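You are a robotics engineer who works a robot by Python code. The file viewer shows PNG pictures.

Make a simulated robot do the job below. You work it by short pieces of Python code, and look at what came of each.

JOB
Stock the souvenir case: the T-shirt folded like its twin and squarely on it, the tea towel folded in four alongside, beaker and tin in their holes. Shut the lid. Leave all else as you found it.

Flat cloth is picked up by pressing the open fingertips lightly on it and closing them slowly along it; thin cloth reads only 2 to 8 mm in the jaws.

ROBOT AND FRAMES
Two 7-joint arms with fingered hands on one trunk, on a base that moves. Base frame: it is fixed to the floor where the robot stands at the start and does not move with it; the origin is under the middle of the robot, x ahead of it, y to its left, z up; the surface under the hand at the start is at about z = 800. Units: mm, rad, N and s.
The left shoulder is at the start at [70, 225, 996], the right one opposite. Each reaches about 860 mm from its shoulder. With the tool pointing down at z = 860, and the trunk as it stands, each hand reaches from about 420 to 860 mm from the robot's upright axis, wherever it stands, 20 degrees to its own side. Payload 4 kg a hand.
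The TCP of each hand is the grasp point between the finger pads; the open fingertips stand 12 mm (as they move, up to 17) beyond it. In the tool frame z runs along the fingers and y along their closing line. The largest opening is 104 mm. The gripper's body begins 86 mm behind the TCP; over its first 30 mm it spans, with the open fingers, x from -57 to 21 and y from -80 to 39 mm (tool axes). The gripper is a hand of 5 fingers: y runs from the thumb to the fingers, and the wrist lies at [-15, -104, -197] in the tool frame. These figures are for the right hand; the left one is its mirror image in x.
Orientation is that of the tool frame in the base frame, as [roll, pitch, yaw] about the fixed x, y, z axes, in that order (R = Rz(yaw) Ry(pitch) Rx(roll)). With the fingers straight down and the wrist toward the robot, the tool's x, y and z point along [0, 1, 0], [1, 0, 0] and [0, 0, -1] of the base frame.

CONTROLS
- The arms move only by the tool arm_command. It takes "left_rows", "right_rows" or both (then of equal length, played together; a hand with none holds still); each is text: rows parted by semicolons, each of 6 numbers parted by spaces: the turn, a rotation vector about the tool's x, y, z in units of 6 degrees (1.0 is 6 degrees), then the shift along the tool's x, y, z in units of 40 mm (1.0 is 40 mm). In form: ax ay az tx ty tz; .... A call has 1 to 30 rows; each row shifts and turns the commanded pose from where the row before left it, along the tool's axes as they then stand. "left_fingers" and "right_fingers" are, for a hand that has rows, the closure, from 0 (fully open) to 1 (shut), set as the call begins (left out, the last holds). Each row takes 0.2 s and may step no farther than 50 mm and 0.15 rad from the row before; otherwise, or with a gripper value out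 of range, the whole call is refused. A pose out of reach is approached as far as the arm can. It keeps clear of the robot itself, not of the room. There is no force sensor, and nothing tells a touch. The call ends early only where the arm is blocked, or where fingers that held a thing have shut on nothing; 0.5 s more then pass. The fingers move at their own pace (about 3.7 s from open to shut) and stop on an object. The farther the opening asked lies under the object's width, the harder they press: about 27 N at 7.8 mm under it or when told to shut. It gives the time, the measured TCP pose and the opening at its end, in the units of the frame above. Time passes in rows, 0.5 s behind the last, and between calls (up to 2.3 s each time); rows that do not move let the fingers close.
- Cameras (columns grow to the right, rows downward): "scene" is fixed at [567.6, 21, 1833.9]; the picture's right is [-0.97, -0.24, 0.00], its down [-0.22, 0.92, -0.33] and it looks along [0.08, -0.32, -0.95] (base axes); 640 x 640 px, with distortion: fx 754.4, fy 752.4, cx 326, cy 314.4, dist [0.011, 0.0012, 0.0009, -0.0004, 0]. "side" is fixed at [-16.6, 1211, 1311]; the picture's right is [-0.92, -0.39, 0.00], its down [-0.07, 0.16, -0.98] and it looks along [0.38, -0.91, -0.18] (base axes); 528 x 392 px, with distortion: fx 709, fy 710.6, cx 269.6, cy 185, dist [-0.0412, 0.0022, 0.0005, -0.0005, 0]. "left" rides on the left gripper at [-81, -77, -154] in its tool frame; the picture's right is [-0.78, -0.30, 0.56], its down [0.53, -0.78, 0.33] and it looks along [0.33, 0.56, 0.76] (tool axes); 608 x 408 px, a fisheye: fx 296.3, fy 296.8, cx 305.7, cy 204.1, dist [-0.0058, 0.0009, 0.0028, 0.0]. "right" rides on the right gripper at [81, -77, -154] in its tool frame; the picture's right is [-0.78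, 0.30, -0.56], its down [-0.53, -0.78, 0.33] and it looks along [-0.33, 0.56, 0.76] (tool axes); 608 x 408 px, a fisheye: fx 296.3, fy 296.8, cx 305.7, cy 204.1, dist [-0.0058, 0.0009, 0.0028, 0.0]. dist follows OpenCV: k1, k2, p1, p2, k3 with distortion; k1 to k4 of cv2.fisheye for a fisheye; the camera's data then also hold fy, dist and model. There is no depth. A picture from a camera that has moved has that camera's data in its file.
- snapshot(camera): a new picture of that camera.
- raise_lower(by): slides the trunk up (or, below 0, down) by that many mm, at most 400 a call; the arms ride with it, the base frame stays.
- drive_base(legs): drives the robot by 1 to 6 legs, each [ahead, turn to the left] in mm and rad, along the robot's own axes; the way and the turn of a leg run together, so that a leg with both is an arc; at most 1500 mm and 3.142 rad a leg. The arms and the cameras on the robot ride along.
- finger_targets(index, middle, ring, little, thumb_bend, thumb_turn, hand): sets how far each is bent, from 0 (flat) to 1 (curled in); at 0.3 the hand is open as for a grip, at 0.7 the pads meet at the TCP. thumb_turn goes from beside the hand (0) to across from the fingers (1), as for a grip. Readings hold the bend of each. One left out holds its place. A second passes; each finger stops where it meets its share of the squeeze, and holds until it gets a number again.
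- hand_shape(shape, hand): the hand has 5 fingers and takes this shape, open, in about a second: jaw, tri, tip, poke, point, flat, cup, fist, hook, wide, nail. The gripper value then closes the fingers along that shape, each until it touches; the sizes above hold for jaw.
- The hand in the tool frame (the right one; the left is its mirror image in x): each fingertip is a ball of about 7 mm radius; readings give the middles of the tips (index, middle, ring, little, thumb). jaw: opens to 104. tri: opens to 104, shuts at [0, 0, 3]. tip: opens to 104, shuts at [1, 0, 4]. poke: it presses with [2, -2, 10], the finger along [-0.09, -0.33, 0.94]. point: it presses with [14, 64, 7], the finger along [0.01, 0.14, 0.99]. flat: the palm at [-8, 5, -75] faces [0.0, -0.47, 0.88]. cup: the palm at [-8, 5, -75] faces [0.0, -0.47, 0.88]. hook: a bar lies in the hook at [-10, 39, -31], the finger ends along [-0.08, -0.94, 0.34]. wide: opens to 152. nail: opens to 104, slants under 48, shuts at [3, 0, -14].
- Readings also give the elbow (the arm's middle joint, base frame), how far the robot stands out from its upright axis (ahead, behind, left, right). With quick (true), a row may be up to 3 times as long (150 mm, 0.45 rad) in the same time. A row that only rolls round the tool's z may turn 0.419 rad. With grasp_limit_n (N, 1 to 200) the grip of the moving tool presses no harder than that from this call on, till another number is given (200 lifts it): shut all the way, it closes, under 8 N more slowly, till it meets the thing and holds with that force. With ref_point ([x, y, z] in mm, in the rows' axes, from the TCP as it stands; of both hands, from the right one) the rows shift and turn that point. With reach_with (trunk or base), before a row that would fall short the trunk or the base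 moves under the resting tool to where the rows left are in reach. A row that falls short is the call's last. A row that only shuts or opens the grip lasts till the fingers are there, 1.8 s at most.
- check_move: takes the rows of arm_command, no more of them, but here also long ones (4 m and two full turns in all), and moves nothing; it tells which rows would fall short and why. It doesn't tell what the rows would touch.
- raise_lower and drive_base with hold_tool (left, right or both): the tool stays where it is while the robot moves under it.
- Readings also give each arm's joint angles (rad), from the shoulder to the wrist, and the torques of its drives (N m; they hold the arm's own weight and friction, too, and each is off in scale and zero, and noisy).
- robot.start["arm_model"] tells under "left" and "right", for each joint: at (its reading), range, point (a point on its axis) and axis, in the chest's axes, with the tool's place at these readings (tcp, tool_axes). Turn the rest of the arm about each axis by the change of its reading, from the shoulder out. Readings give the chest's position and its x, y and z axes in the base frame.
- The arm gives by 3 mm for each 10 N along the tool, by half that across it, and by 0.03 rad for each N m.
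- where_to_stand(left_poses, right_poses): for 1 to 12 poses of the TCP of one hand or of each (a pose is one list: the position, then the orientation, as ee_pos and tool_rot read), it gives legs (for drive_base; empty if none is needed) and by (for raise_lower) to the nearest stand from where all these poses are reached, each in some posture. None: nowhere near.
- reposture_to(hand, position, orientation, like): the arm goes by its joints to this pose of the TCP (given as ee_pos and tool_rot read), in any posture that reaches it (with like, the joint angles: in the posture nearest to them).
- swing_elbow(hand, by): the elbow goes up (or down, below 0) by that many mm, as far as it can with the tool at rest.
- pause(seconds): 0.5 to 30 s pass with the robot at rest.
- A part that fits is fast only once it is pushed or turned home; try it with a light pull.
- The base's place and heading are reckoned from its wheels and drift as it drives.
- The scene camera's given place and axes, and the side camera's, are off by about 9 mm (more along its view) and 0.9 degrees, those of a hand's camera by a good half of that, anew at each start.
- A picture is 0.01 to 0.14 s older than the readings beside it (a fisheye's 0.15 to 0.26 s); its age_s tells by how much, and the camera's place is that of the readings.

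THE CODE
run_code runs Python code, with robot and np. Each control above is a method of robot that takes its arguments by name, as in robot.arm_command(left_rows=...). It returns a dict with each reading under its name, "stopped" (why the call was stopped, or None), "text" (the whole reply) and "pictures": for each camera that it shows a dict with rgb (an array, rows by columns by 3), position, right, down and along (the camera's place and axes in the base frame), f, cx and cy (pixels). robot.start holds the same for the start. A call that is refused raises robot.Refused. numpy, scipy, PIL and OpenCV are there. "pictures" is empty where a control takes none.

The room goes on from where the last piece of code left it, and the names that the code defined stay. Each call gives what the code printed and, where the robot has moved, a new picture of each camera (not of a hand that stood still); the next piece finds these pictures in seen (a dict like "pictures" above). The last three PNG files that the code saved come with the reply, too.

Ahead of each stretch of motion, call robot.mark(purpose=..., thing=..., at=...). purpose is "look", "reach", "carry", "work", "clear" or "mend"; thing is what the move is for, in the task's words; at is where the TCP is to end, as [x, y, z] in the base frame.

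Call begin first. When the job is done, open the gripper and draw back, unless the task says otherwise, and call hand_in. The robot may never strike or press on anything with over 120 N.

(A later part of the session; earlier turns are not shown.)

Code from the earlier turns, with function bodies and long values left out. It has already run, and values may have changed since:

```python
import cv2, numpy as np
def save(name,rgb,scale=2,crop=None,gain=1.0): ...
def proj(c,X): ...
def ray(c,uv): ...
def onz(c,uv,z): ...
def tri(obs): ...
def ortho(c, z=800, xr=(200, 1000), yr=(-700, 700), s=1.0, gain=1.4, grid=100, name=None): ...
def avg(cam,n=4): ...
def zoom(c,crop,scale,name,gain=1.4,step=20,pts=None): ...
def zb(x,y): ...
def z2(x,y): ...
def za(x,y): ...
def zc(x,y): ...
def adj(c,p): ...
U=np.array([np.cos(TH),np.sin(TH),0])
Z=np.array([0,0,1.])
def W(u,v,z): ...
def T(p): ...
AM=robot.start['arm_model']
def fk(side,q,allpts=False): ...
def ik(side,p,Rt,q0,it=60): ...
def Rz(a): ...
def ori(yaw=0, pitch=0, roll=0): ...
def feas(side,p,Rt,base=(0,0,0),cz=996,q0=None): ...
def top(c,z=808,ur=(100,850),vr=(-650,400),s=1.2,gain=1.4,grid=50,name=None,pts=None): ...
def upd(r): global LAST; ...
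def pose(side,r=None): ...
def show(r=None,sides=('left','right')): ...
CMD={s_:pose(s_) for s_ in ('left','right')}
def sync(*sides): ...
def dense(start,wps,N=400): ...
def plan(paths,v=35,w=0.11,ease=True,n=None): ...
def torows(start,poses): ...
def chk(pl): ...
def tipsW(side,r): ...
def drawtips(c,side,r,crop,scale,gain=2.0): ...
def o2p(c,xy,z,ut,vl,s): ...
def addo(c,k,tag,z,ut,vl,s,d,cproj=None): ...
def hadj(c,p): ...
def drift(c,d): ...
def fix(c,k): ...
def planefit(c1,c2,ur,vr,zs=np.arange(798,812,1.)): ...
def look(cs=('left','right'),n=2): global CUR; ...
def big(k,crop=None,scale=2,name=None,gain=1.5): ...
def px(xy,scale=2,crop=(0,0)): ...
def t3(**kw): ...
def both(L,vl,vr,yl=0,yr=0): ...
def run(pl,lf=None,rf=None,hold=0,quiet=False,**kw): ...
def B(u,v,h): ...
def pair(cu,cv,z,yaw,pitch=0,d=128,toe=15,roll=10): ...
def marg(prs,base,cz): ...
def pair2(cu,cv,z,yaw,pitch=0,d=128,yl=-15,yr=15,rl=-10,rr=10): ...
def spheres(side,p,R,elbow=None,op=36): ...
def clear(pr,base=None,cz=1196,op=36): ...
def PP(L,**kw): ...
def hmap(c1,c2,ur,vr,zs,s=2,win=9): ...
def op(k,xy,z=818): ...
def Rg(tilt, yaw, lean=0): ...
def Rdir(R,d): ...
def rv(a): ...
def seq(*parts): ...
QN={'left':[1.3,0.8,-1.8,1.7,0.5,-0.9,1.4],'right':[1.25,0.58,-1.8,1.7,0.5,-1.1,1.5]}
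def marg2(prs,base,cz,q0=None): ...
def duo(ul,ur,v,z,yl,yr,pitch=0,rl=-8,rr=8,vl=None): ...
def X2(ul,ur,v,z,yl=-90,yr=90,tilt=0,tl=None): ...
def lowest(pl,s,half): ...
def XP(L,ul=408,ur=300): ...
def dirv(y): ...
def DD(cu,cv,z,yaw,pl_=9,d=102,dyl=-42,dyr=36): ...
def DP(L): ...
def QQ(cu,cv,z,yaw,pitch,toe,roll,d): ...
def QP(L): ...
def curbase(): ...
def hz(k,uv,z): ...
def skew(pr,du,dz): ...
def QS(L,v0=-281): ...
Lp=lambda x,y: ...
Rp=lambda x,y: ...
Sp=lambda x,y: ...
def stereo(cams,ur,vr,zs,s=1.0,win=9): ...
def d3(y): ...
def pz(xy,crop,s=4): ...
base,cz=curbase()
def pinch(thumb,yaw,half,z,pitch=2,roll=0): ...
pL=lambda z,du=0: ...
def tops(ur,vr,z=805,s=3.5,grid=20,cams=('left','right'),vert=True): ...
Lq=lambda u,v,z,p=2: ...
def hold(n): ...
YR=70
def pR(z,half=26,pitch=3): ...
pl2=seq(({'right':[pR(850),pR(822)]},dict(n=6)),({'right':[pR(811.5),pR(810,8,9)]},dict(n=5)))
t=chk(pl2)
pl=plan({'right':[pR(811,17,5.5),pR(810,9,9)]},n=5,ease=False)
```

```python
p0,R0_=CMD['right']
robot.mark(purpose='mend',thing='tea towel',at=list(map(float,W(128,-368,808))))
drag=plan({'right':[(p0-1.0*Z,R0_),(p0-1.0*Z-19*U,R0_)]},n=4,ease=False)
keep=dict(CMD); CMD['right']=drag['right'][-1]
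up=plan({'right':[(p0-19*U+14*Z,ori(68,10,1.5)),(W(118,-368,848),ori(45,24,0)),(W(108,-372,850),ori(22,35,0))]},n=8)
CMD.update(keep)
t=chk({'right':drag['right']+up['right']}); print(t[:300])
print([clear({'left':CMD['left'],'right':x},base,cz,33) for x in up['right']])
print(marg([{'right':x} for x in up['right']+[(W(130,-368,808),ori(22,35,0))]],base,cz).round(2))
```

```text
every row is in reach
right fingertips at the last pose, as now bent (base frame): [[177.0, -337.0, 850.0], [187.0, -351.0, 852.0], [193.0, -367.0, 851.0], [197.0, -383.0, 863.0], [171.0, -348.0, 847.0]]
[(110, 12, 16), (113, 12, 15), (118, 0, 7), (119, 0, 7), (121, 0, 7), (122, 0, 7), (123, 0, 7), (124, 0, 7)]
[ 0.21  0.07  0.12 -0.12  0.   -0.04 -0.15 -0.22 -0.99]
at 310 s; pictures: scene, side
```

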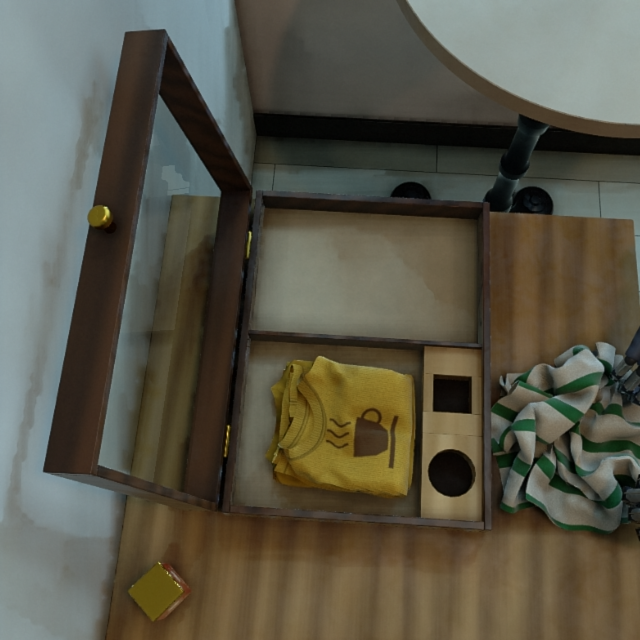

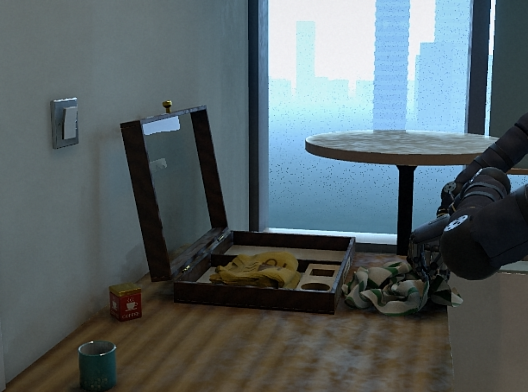

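```python
print({k:AM['right'][k] for k in AM['right'] if k in('range',)})
for yw,pt in [(22,35),(30,28),(40,30),(20,25),(10,30),(45,40)]:
    CMD['right']=drag['right'][-1]
    up=plan({'right':[(p0-19*U+14*Z,ori(68,10,1.5)),(W(118,-368,845),ori((68+yw)/2,(10+pt)/2,0)),(W(108,-372,840),ori(yw,pt,0)),(W(112,-372,812),ori(yw,pt,0)),(W(130,-368,808),ori(yw,pt,0))]},n=14)
    CMD.update(keep)
    t=chk({'right':drag['right']+up['right']})
    q,e,m,pts=feas('right',*up['right'][-1],base,cz,QN['right'])
    print(yw,pt,t[:160].replace('\n',' '),'|',np.round(q,2),round(e,1),round(m,2))
```

```text
{'range': [[-1.15192, 2.96706], [-0.40143, 2.56563], [-2.56563, 2.56563], [0.03491, 2.51327], [-2.86234, 2.86234], [-2.00713, 2.00713], [-3.00197, 3.00197]]}
22 35 every row is in reach right fingertips at the last pose, as now bent (base frame): [[197.0, -329.0, 808.0], [208.0, -343.0, 809.0], [214.0, -359.0, 809.0], [217 | [ 0.41  1.57 -1.74  1.89 -1.79 -0.94  2.88] 0.0 0.12
30 28 every row is in reach right fingertips at the last pose, as now bent (base frame): [[196.0, -329.0, 807.0], [208.0, -340.0, 808.0], [217.0, -356.0, 808.0], [223 | [ 0.41  1.62 -1.64  1.89 -1.98 -0.71  3.  ] 13.3 0.0
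40 30 every row is in reach right fingertips at the last pose, as now bent (base frame): [[194.0, -328.0, 808.0], [209.0, -338.0, 808.0], [219.0, -351.0, 809.0], [228 | [ 0.22  1.6  -1.41  1.78 -2.31 -0.77  3.  ] 96.7 0.0
20 25 every row is in reach right fingertips at the last pose, as now bent (base frame): [[198.0, -329.0, 807.0], [208.0, -343.0, 808.0], [213.0, -359.0, 808.0], [218 | [ 0.51  1.64 -1.75  2.   -1.62 -0.68  2.76] 0.0 0.24
10 30 every row is in reach right fingertips at the last pose, as now bent (base frame): [[199.0, -330.0, 807.0], [207.0, -346.0, 808.0], [209.0, -363.0, 808.0], [210 | [ 0.42  1.58 -1.75  2.04 -1.42 -0.93  2.62] 0.0 0.38
45 40 every row is in reach right fingertips at the last pose, as now bent (base frame): [[193.0, -328.0, 809.0], [208.0, -337.0, 810.0], [220.0, -349.0, 810.0], [228 | [ 0.85  1.5  -2.11  1.6  -2.36 -1.06  3.  ] 106.9 0.0
at 310 s; pictures: scene, side
```

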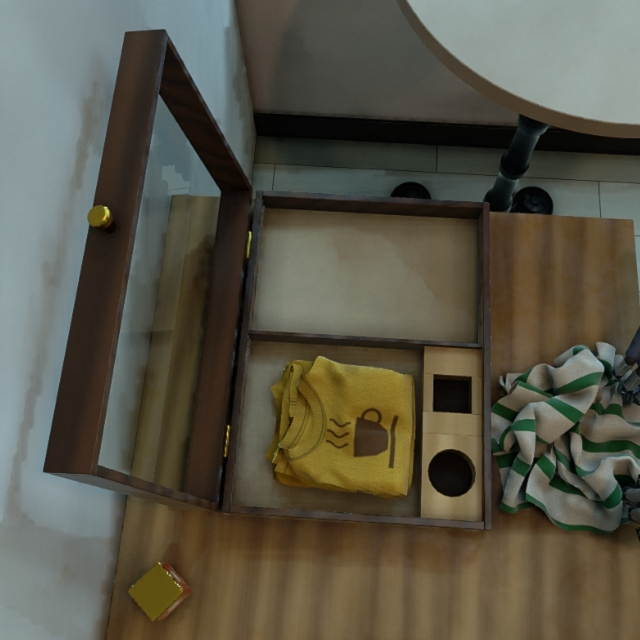

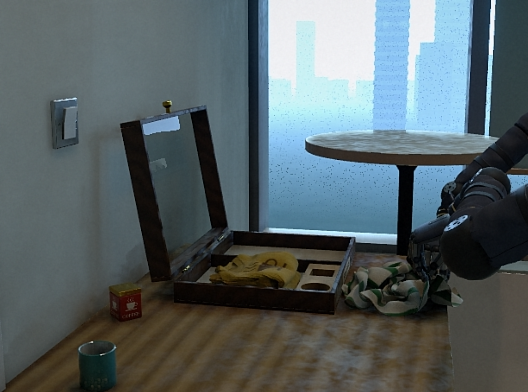

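```python
CMD['right']=drag['right'][-1]
up=plan({'right':[(p0-19*U+16*Z,ori(66,8,1.5)),(W(122,-368,850),ori(32,8,0)),(W(104,-372,842),ori(15,32,0))]},n=13,w=0.13)
CMD.update(keep)
print(marg([{'right':x} for x in drag['right']+up['right']+[(W(130,-368,808),ori(15,32,0))]],base,cz).round(2))
t=chk({'right':drag['right']+up['right']}); print(t[:30])
if t.startswith('every row'):
    run(drag,quiet=True)
    run(up,rf=0.55)
    look(['left','right'],3)
    print(tops((80,260),(-440,-160))); big('left',name='b.png'); big('right',name='c.png')
```

```text
[ 0.3   0.3   0.29  0.26  0.26  0.25  0.29  0.37  0.46  0.44  0.39  0.31
  0.11  0.01 -0.24 -0.39 -0.45 -1.21]
every row is in reach
right fi
t 316.9 stopped None base [-198.4, -17.0, 0.19] chest [-197.2, -18.5, 1223.0]
right uvz [ 103.4 -372.1  840.1] yaw/pitch/roll [14.7 31.6  0.3] w 46.5 q [-0.948, 0.365, 0.613, 2.086, 1.906, -0.557, -1.354]
    tips [[5.6, 28.9, 4.2], [-11.0, 31.8, 4.1], [-27.8, 31.0, 1.2], [-42.5, 32.4, -11.6], [0.4, -31.1, 3.4]] tq [-5.17, 3.93, 4.49, 5.36, 0.49, 0.33, -0.04]
   err right [-0.6 -0.1 -1.9] [ 0.04  0.46 -0.16]
[[ 191. -213.  879.]
 [ 194. -197.  879.]
 [ 193. -179.  880.]
 [ 198. -163.  892.]
 [ 185. -204.  883.]
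 [ 128. -360.  852.]
 [ 135. -375.  853.]
 [ 137. -392.  855.]
 [ 135. -408.  867.]
 [  79. -378.  821.]]
at 317 s; pictures: scene, right, side, a.png, b.png, c.png
```

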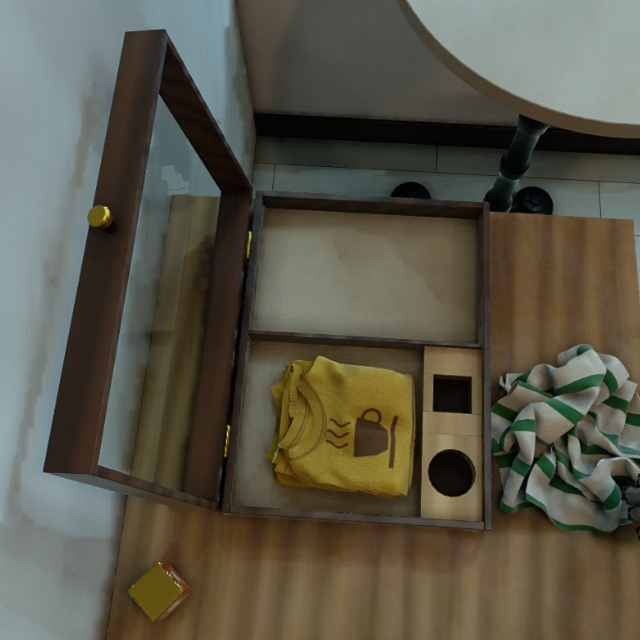

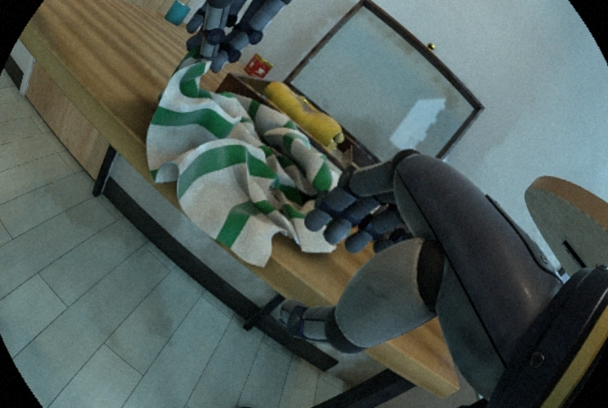

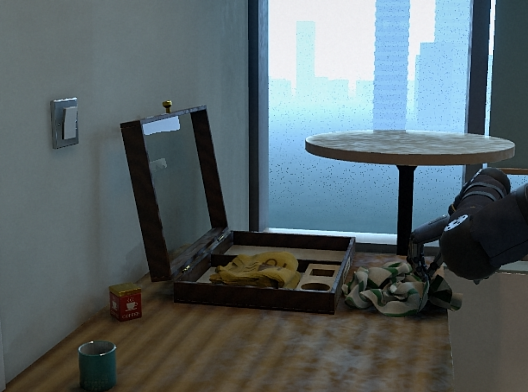

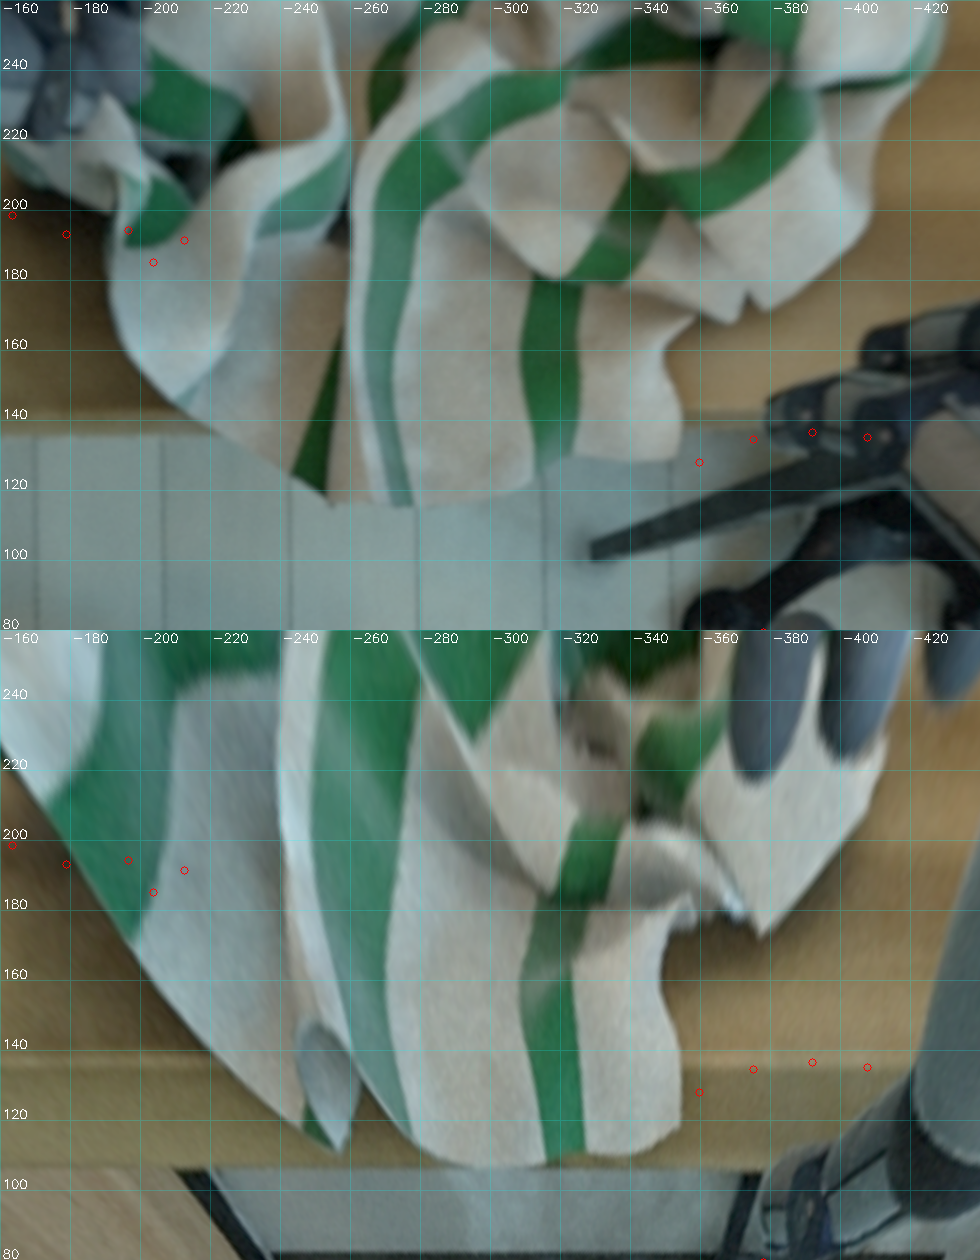

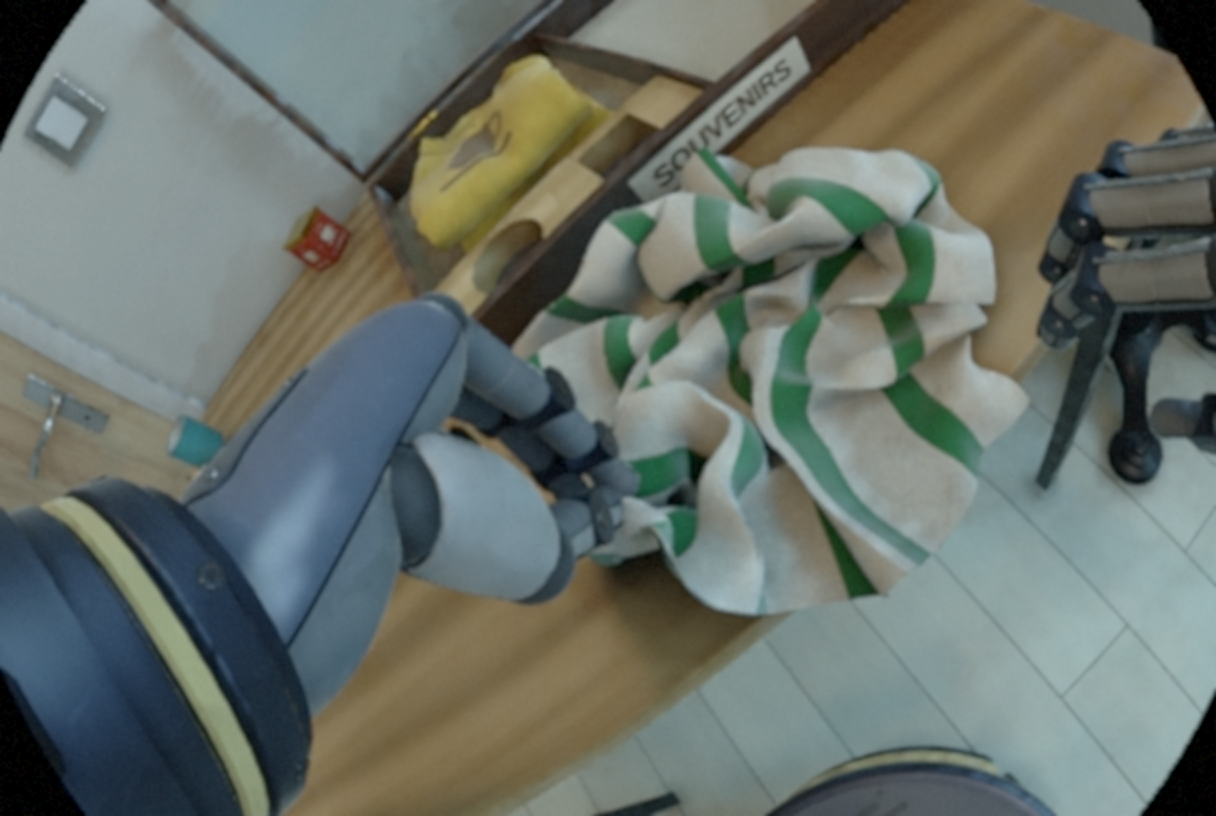

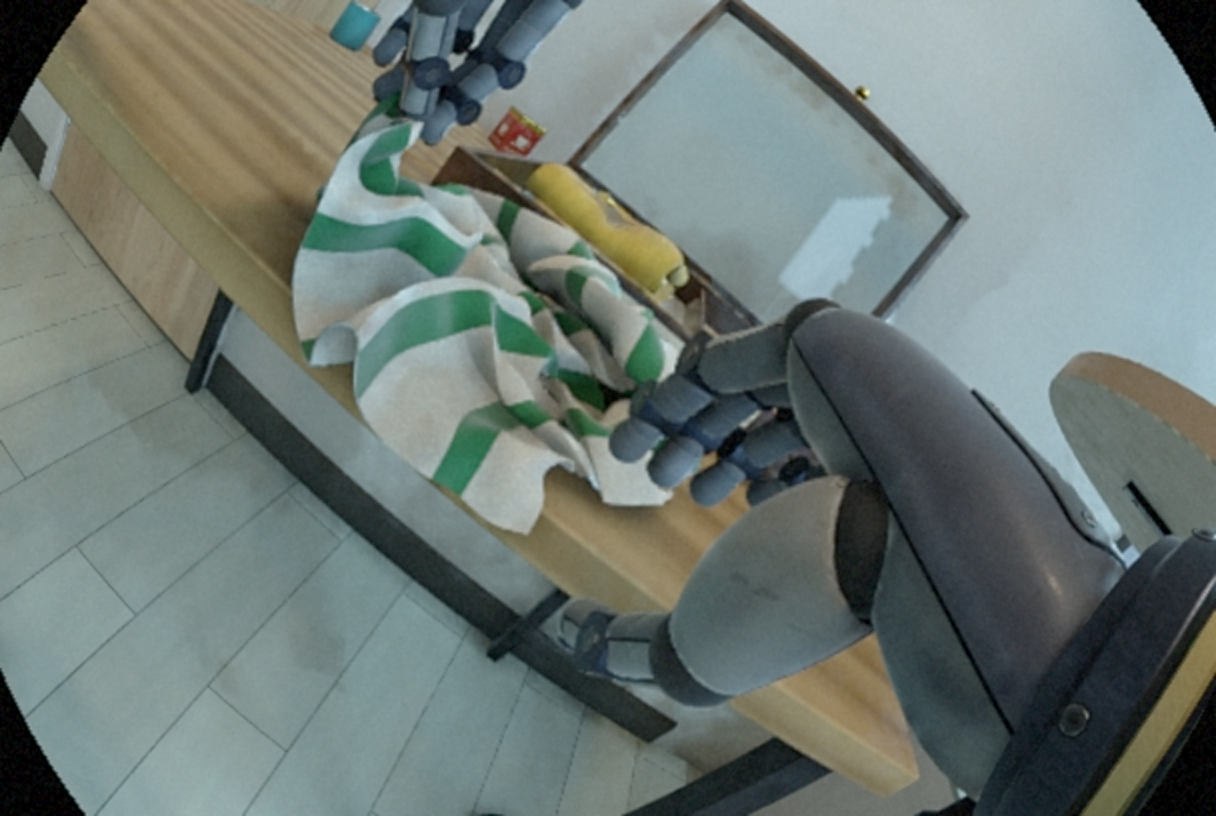

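```python
zoom(CUR['left'],(420,140,550,310),6,'b.png'); zoom(CUR['right'],(160,170,320,290),7,'c.png')
for nm,l,r in [('C3',(1029,400),(527,533)),('s6a',(979,448),(459,495)),('s6b',(978,472),(433,480)),('notch',(971,350),(545,470)),('s5',(930,555),(358,403))]:
    print(nm,t3(left=px(l),right=px(r)))
for p in [(1040,345),(1085,290)]: print(hz('left',px(p),801.5))
for p in [(555,527),(640,590),(100,135)]: print(hz('right',px(p),801.5))
```

```text
C3 (array([ 132., -356.,  796.]), [0.3, 0.3])
s6a (array([ 136., -327.,  786.]), [0.5, 0.5])
s6b (array([ 128., -317.,  791.]), [1.5, 1.5])
notch (array([ 163., -350.,  806.]), [2.7, 2.7])
s5 (array([ 116., -278.,  803.]), [0.1, 0.1])
[ 142.9 -377.8  801.5]
[ 142.5 -415.9  801.5]
[ 138.7 -363.   801.5]
[ 140.1 -406.5  801.5]
[121.1 -82.3 801.5]
at 317 s; pictures: b.png, c.png
```

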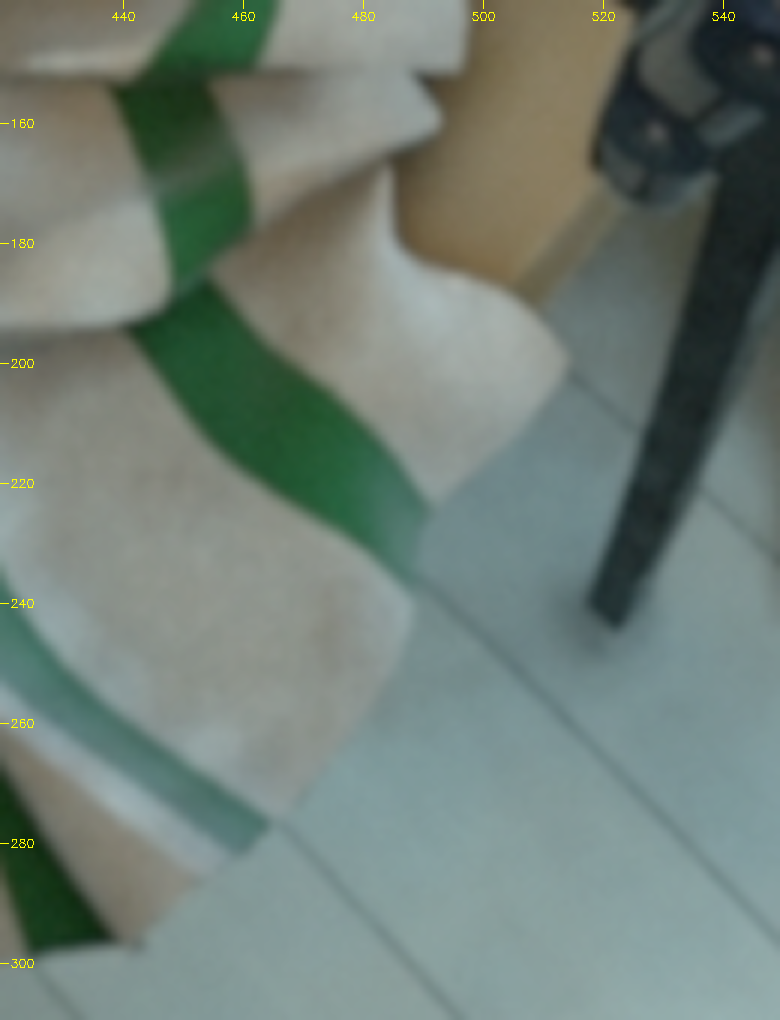

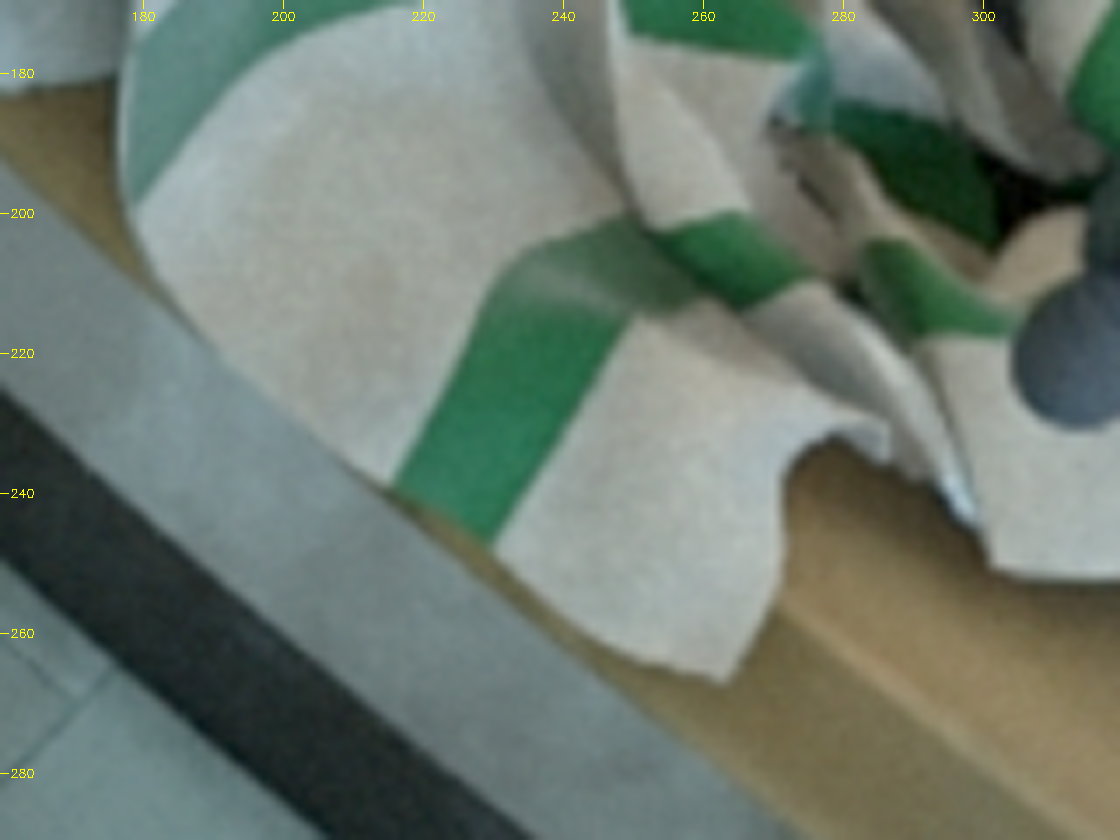

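```python
def byth(th,half,pitch,yaw=12,zt=2.5):
    R=ori(yaw,pitch,0); return (W(*th)-R@np.array([0,-half,zt])+W(0.6,0,1.9),R)
def byfi(fi,half,pitch,yaw=12,zt=4):
    R=ori(yaw,pitch,0); return (W(*fi)-R@np.array([0,half,zt])+W(0.6,0,1.9),R)
robot.mark(purpose='reach',thing='tea towel',at=list(map(float,byth((133,-347,784),25,54)[0])))
pl=plan({'right':[byth((104,-356,788),25,52),byth((118,-350,783),25,54),byth((132.5,-347,783),25,54)]},n=8)
t=chk(pl); print(t[:200]); print(marg([{'right':x} for x in pl['right']],base,cz).round(2))
if t.startswith('every row'):
    run(pl,rf=0.66)
    look(['left','right'],3)
    print(tops((80,260),(-440,-160))); big('left',name='b.png'); zoom(CUR['right'],(220,170,400,340),6,'c.png')
```

```text
every row is in reach
right fingertips at the last pose, as now bent (base frame): [[221.0, -299.0, 826.0], [229.0, -314.0, 827.0], [233.0, -331.0, 829.0], [230.0, -348.0, 838.0], [190.0, -319.0, 778.
[0.45 0.4  0.38 0.37 0.35 0.33 0.34 0.35]
t 318.9 stopped None base [-198.4, -17.0, 0.19] chest [-197.2, -18.4, 1223.0]
right uvz [ 144.3 -344.4  804.2] yaw/pitch/roll [12.  53.4  0. ] w 34.8 q [-0.599, 0.009, 0.642, 1.77, 2.178, -0.89, -1.939]
    tips [[6.0, 24.6, 4.7], [-11.1, 24.8, 4.0], [-27.9, 24.6, 0.4], [-42.6, 27.9, -12.2], [0.1, -25.2, 2.6]] tq [-2.37, 3.92, 2.38, 6.07, 0.77, -0.32, -0.02]
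   err right [-1.2  0.  -2.4] [-0.24  0.58 -0.03]
[[ 191. -212.  879.]
 [ 194. -197.  879.]
 [ 193. -179.  880.]
 [ 199. -163.  892.]
 [ 185. -204.  883.]
 [ 161. -335.  821.]
 [ 164. -351.  822.]
 [ 165. -369.  824.]
 [ 160. -385.  834.]
 [ 132. -347.  782.]]
at 319 s; pictures: scene, right, side, a.png, b.png, c.png
```

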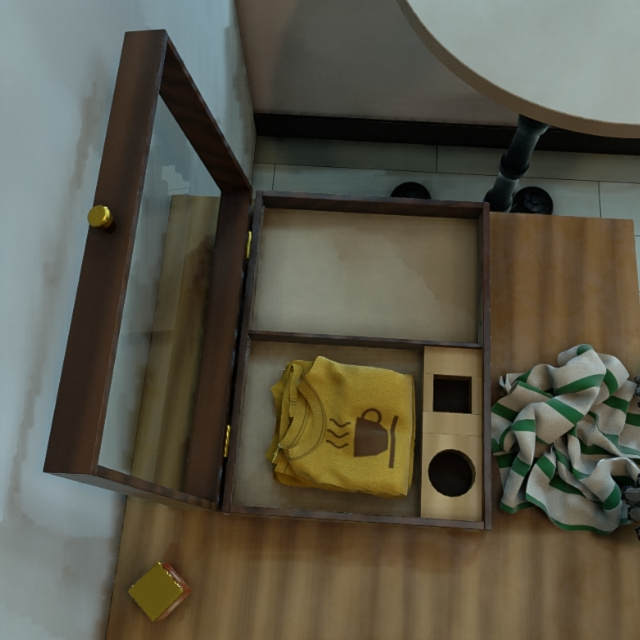

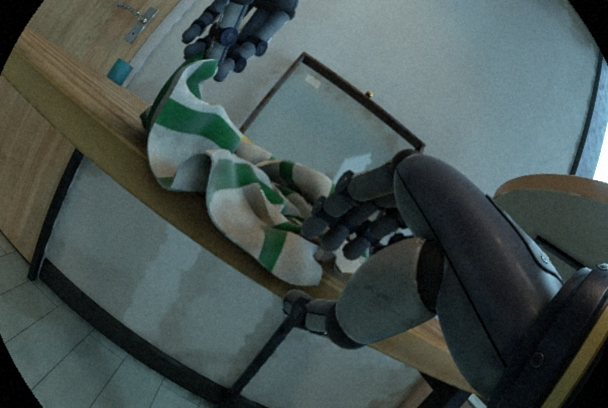

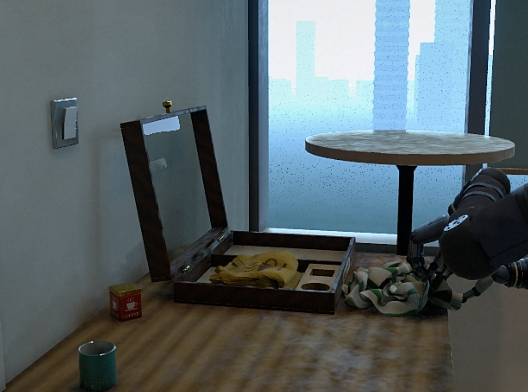

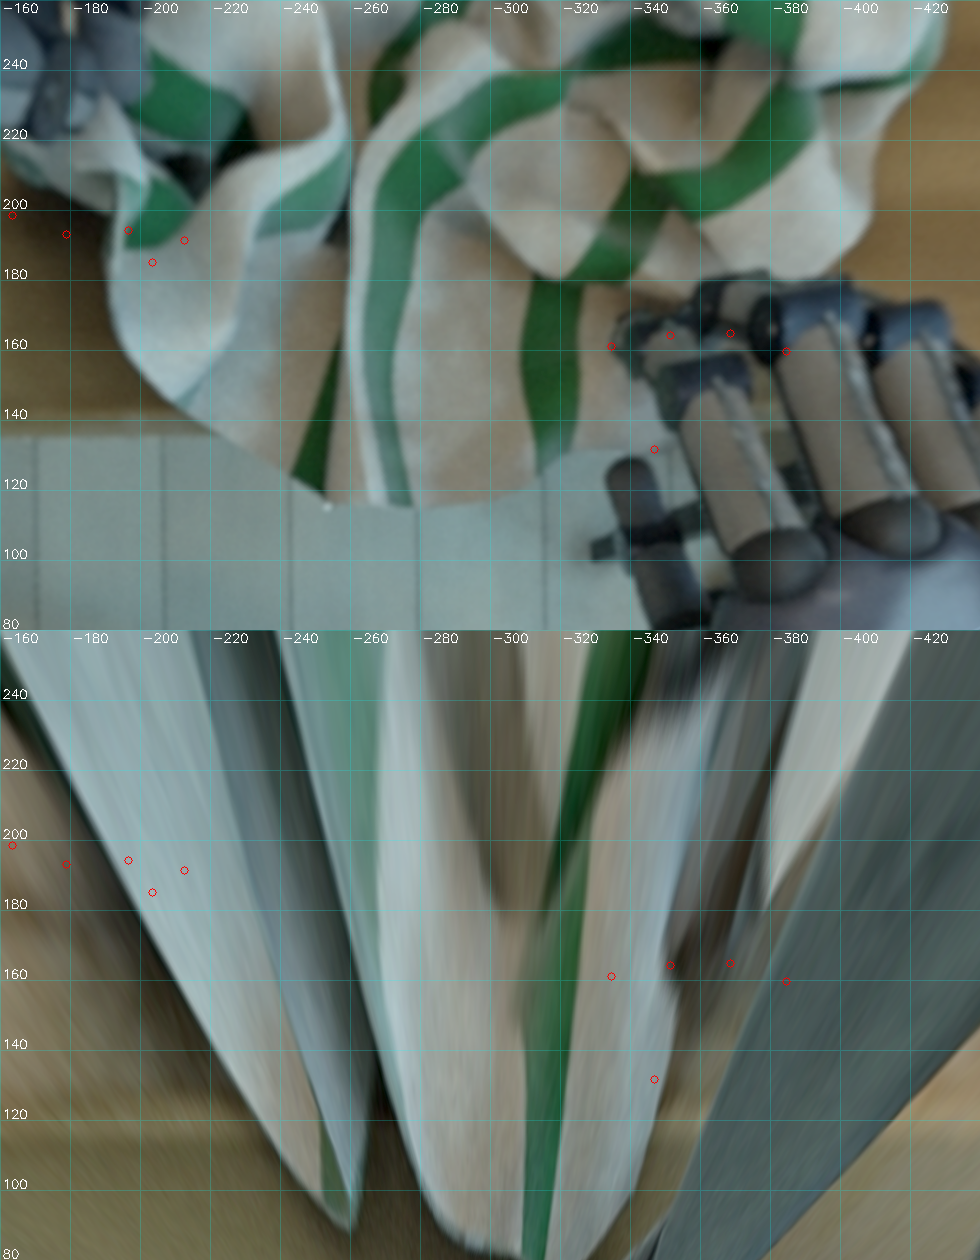

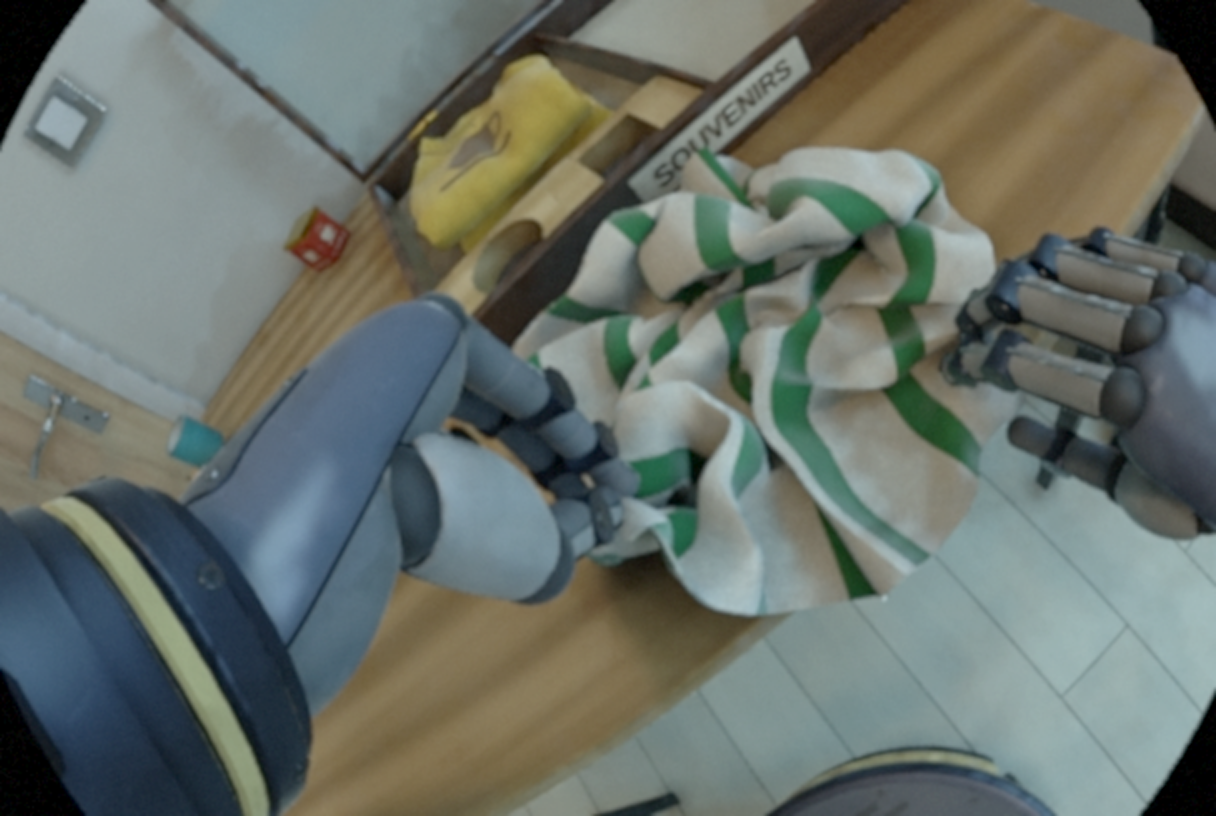

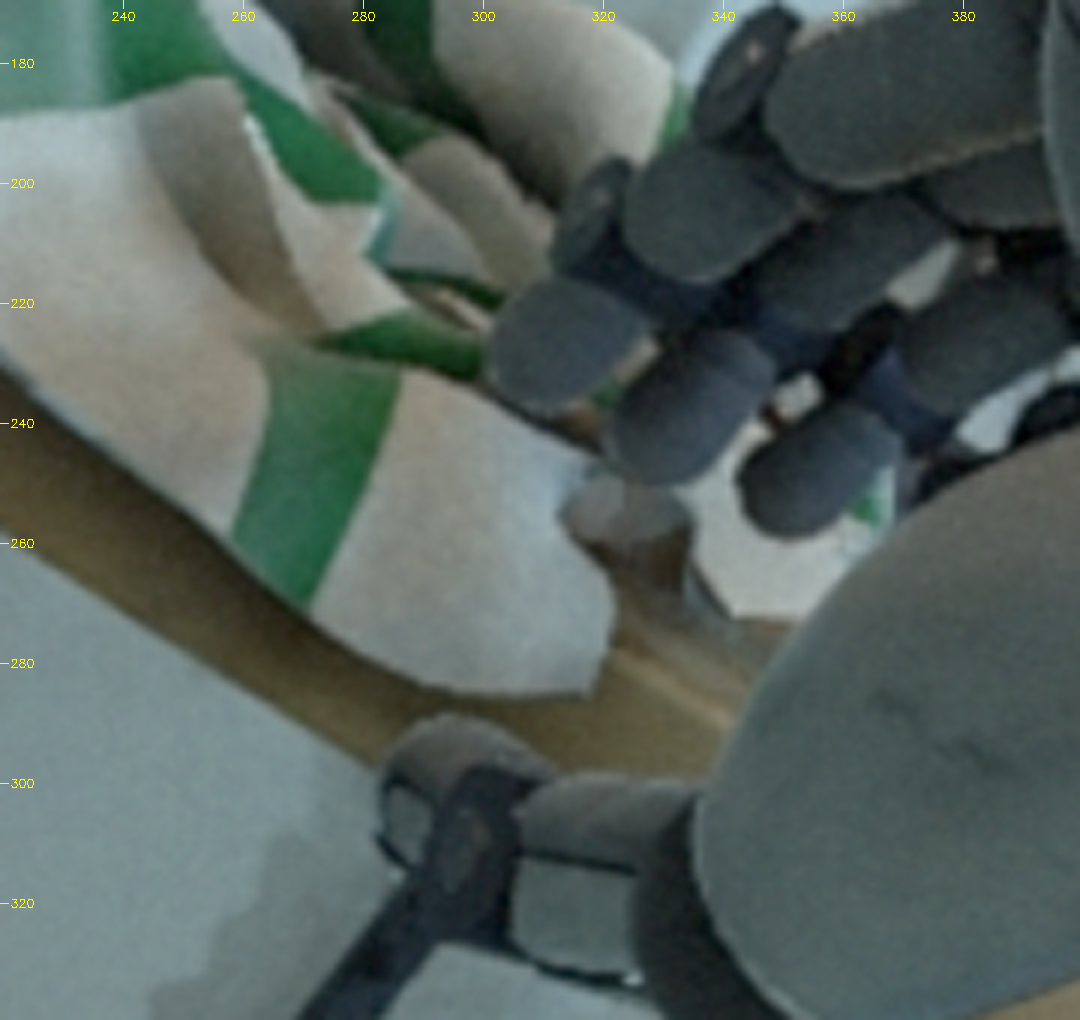

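```python
zoom(CUR['left'],(450,160,580,270),8,'b.png',step=10)
print('C3',t3(left=(514,199.5),right=(317.5,285)))
print('s6a',t3(left=(491,224),right=(270.5,271)))
print('s6b',t3(left=(488,238),right=(258,259)))
th=tipsW('right',LAST)[4]; print(T(th),proj(CUR['left'],th),proj(CUR['right'],th))
for k in ('left','right'):
    print(k,T(CUR[k]['position']).round(0),[proj(CUR[k],W(142,v,801.5)).round(1) for v in (-360,-380,-420)],[proj(CUR[k],W(142,v,776)).round(1) for v in (-300,-330)])
```

```text
C3 (array([ 132., -354.,  798.]), [1.7, 1.7])
s6a (array([ 134., -326.,  790.]), [1.4, 1.4])
s6b (array([ 127., -315.,  793.]), [0.9, 0.9])
[ 131.57609819 -346.94353403  782.42416217] [506.71414612 213.35143925] [295.73684804 301.22522215]
left [  77. -255. 1042.] [array([508.6, 186.5]), array([521.7, 171. ]), array([544.6, 142. ])] [array([464.2, 244.8]), array([486.5, 221.7])]
right [ -31. -297.  835.] [array([329. , 281.1]), array([353.6, 296.2]), array([396.8, 321.9])] [array([224.9, 262.2]), array([266. , 288.6])]
at 319 s; pictures: b.png
```

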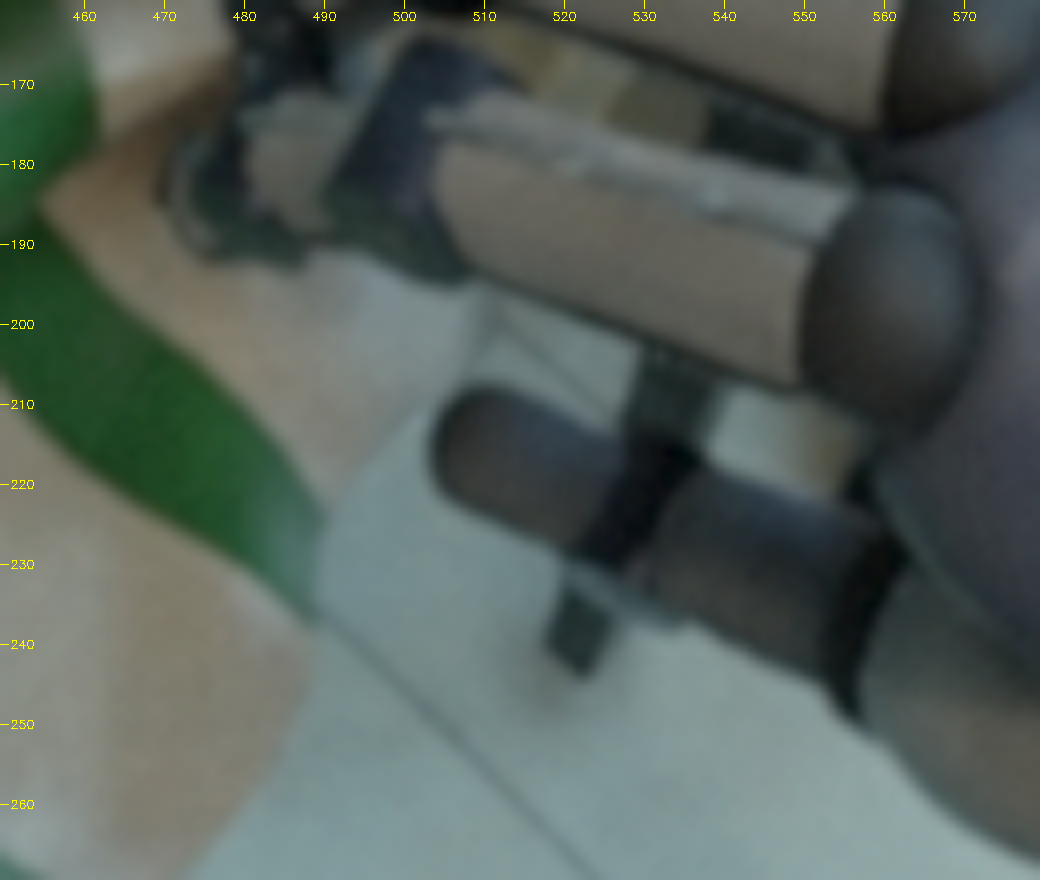

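```python
pl=seq(({'right':[byth((139.6,-346.5,783.5),25,54)]},dict(n=2,ease=False)),({'right':[byth((139.4,-346,800),25,42)]},dict(n=4,ease=False)))
t=chk(pl); print(t[:30])
if t.startswith('every row'):
    run(pl)
    look(['left','right'],3)
    print(T(tipsW('right',LAST)[4])); zoom(CUR['left'],(450,150,580,270),8,'b.png',step=10); zoom(CUR['right'],(220,170,400,340),6,'c.png')
```

```text
every row is in reach
right fi
t 320.5 stopped None base [-198.4, -17.0, 0.19] chest [-197.2, -18.5, 1223.0]
right uvz [ 155.3 -343.4  818.5] yaw/pitch/roll [12.1 41.3 -0.1] w 35.0 q [-0.737, 0.23, 0.49, 1.97, 1.99, -0.538, -1.607]
    tips [[6.0, 24.6, 4.7], [-11.1, 24.8, 4.0], [-27.9, 24.6, 0.4], [-42.6, 27.9, -12.2], [-0.1, -26.1, 3.1]] tq [-2.9, 3.94, 3.38, 6.1, 0.67, -0.12, -0.1]
   err right [-1.2 -0.9 -2. ] [-0.33  0.64  0.03]
[ 138.17350965 -347.13391812  798.94915782]
at 320 s; pictures: scene, right, side, b.png, c.png
```

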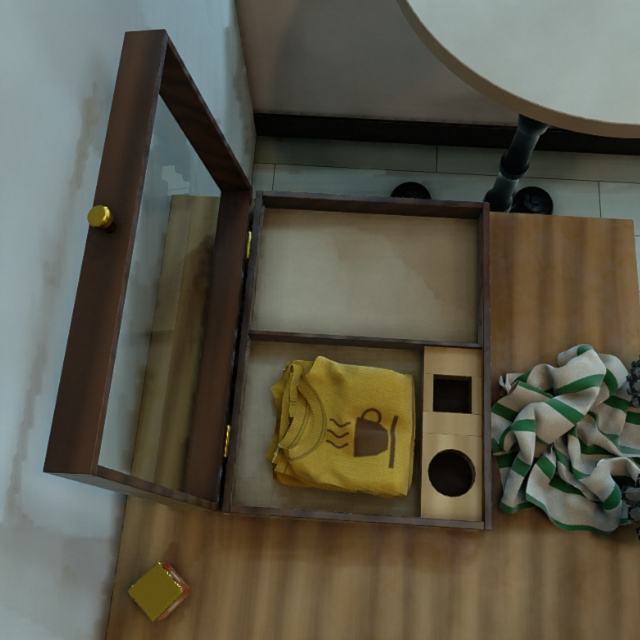

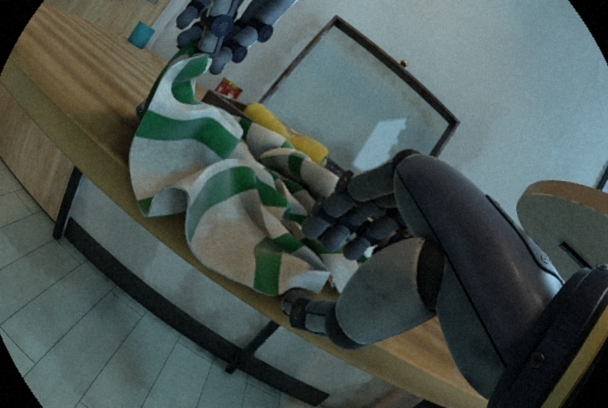

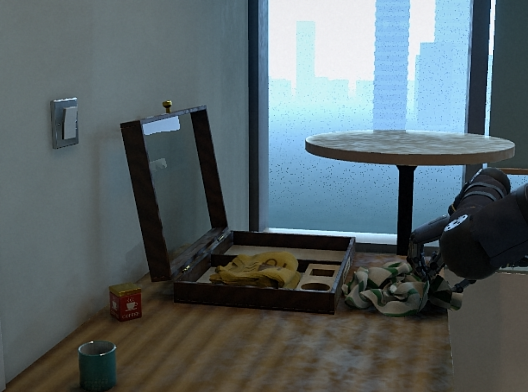

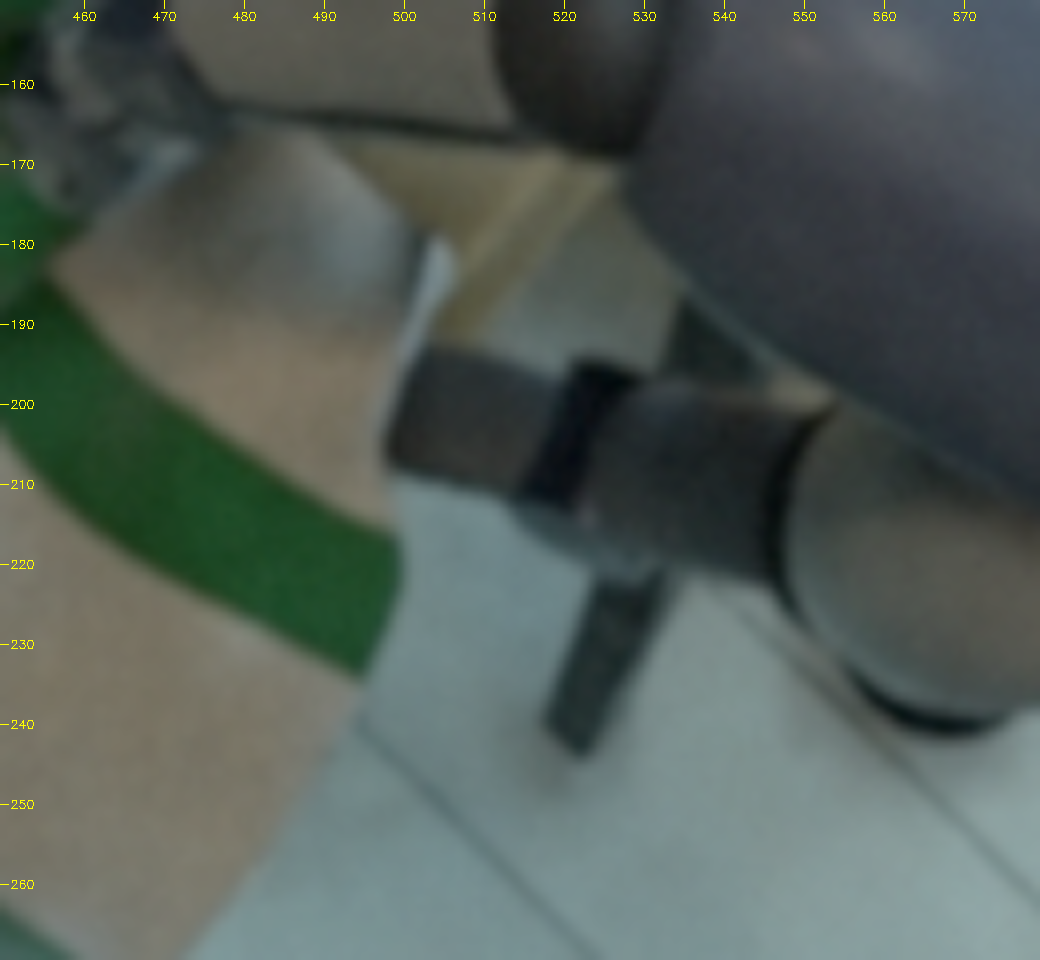

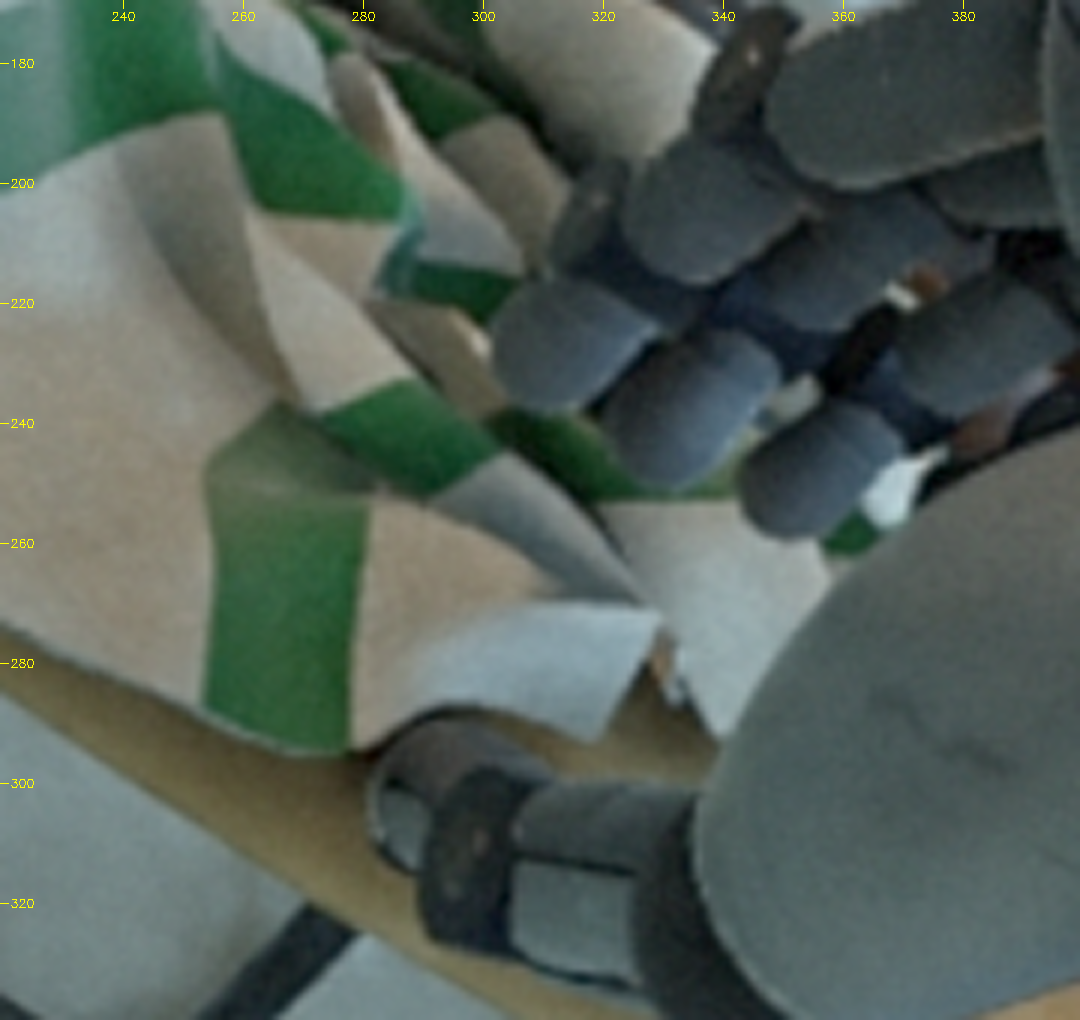

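```python
pl=seq(({'right':[byth((139.6,-346,801.5),20,30),byth((139.6,-346,803.5),15.5,16)]},dict(n=5,ease=False)),({'right':[byth((141,-346,808.3),15.5,5)]},dict(n=2,ease=False)))
t=chk(pl); print(t[:30]); print(marg([{'right':x} for x in pl['right']],base,cz).round(2),clear({'left':CMD['left'],'right':pl['right'][-1]},base,cz,15))
if t.startswith('every row'):
    run(pl,rf=0.79)
    look(['left','right'],3)
    print(T(tipsW('right',LAST)).round(1) if 0 else np.round([T(x) for x in tipsW('right',LAST)],1)); zoom(CUR['left'],(440,130,570,260),8,'b.png',step=10); zoom(CUR['right'],(220,170,400,340),6,'c.png')
```

```text
every row is in reach
right fi
[0.47 0.45 0.41 0.38 0.35 0.33 0.32] (34, 0, 0)
t 322.5 stopped None base [-198.4, -17.0, 0.19] chest [-197.2, -18.2, 1223.3]
right uvz [ 155.8 -342.8  812.8] yaw/pitch/roll [11.8  4.6  0.2] w 16.0 q [-0.62, 0.562, 0.38, 2.19, 0.791, -0.944, -0.178]
    tips [[6.0, 12.1, 4.5], [-11.1, 13.0, 2.6], [-28.6, 8.5, -0.1], [-42.3, 10.3, -12.0], [0.7, -14.8, 2.3]] tq [-1.35, 6.75, 3.97, 4.62, 0.14, 0.59, -0.12]
   err right [-0.7 -0.  -1.2] [ 0.01  0.42 -0.2 ]
[[ 166.8 -334.4  809.3]
 [ 171.  -351.   811.2]
 [ 170.  -369.1  813.5]
 [ 173.6 -382.4  825.5]
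 [ 141.4 -345.1  809.3]]
at 323 s; pictures: scene, right, side, b.png, c.png
```

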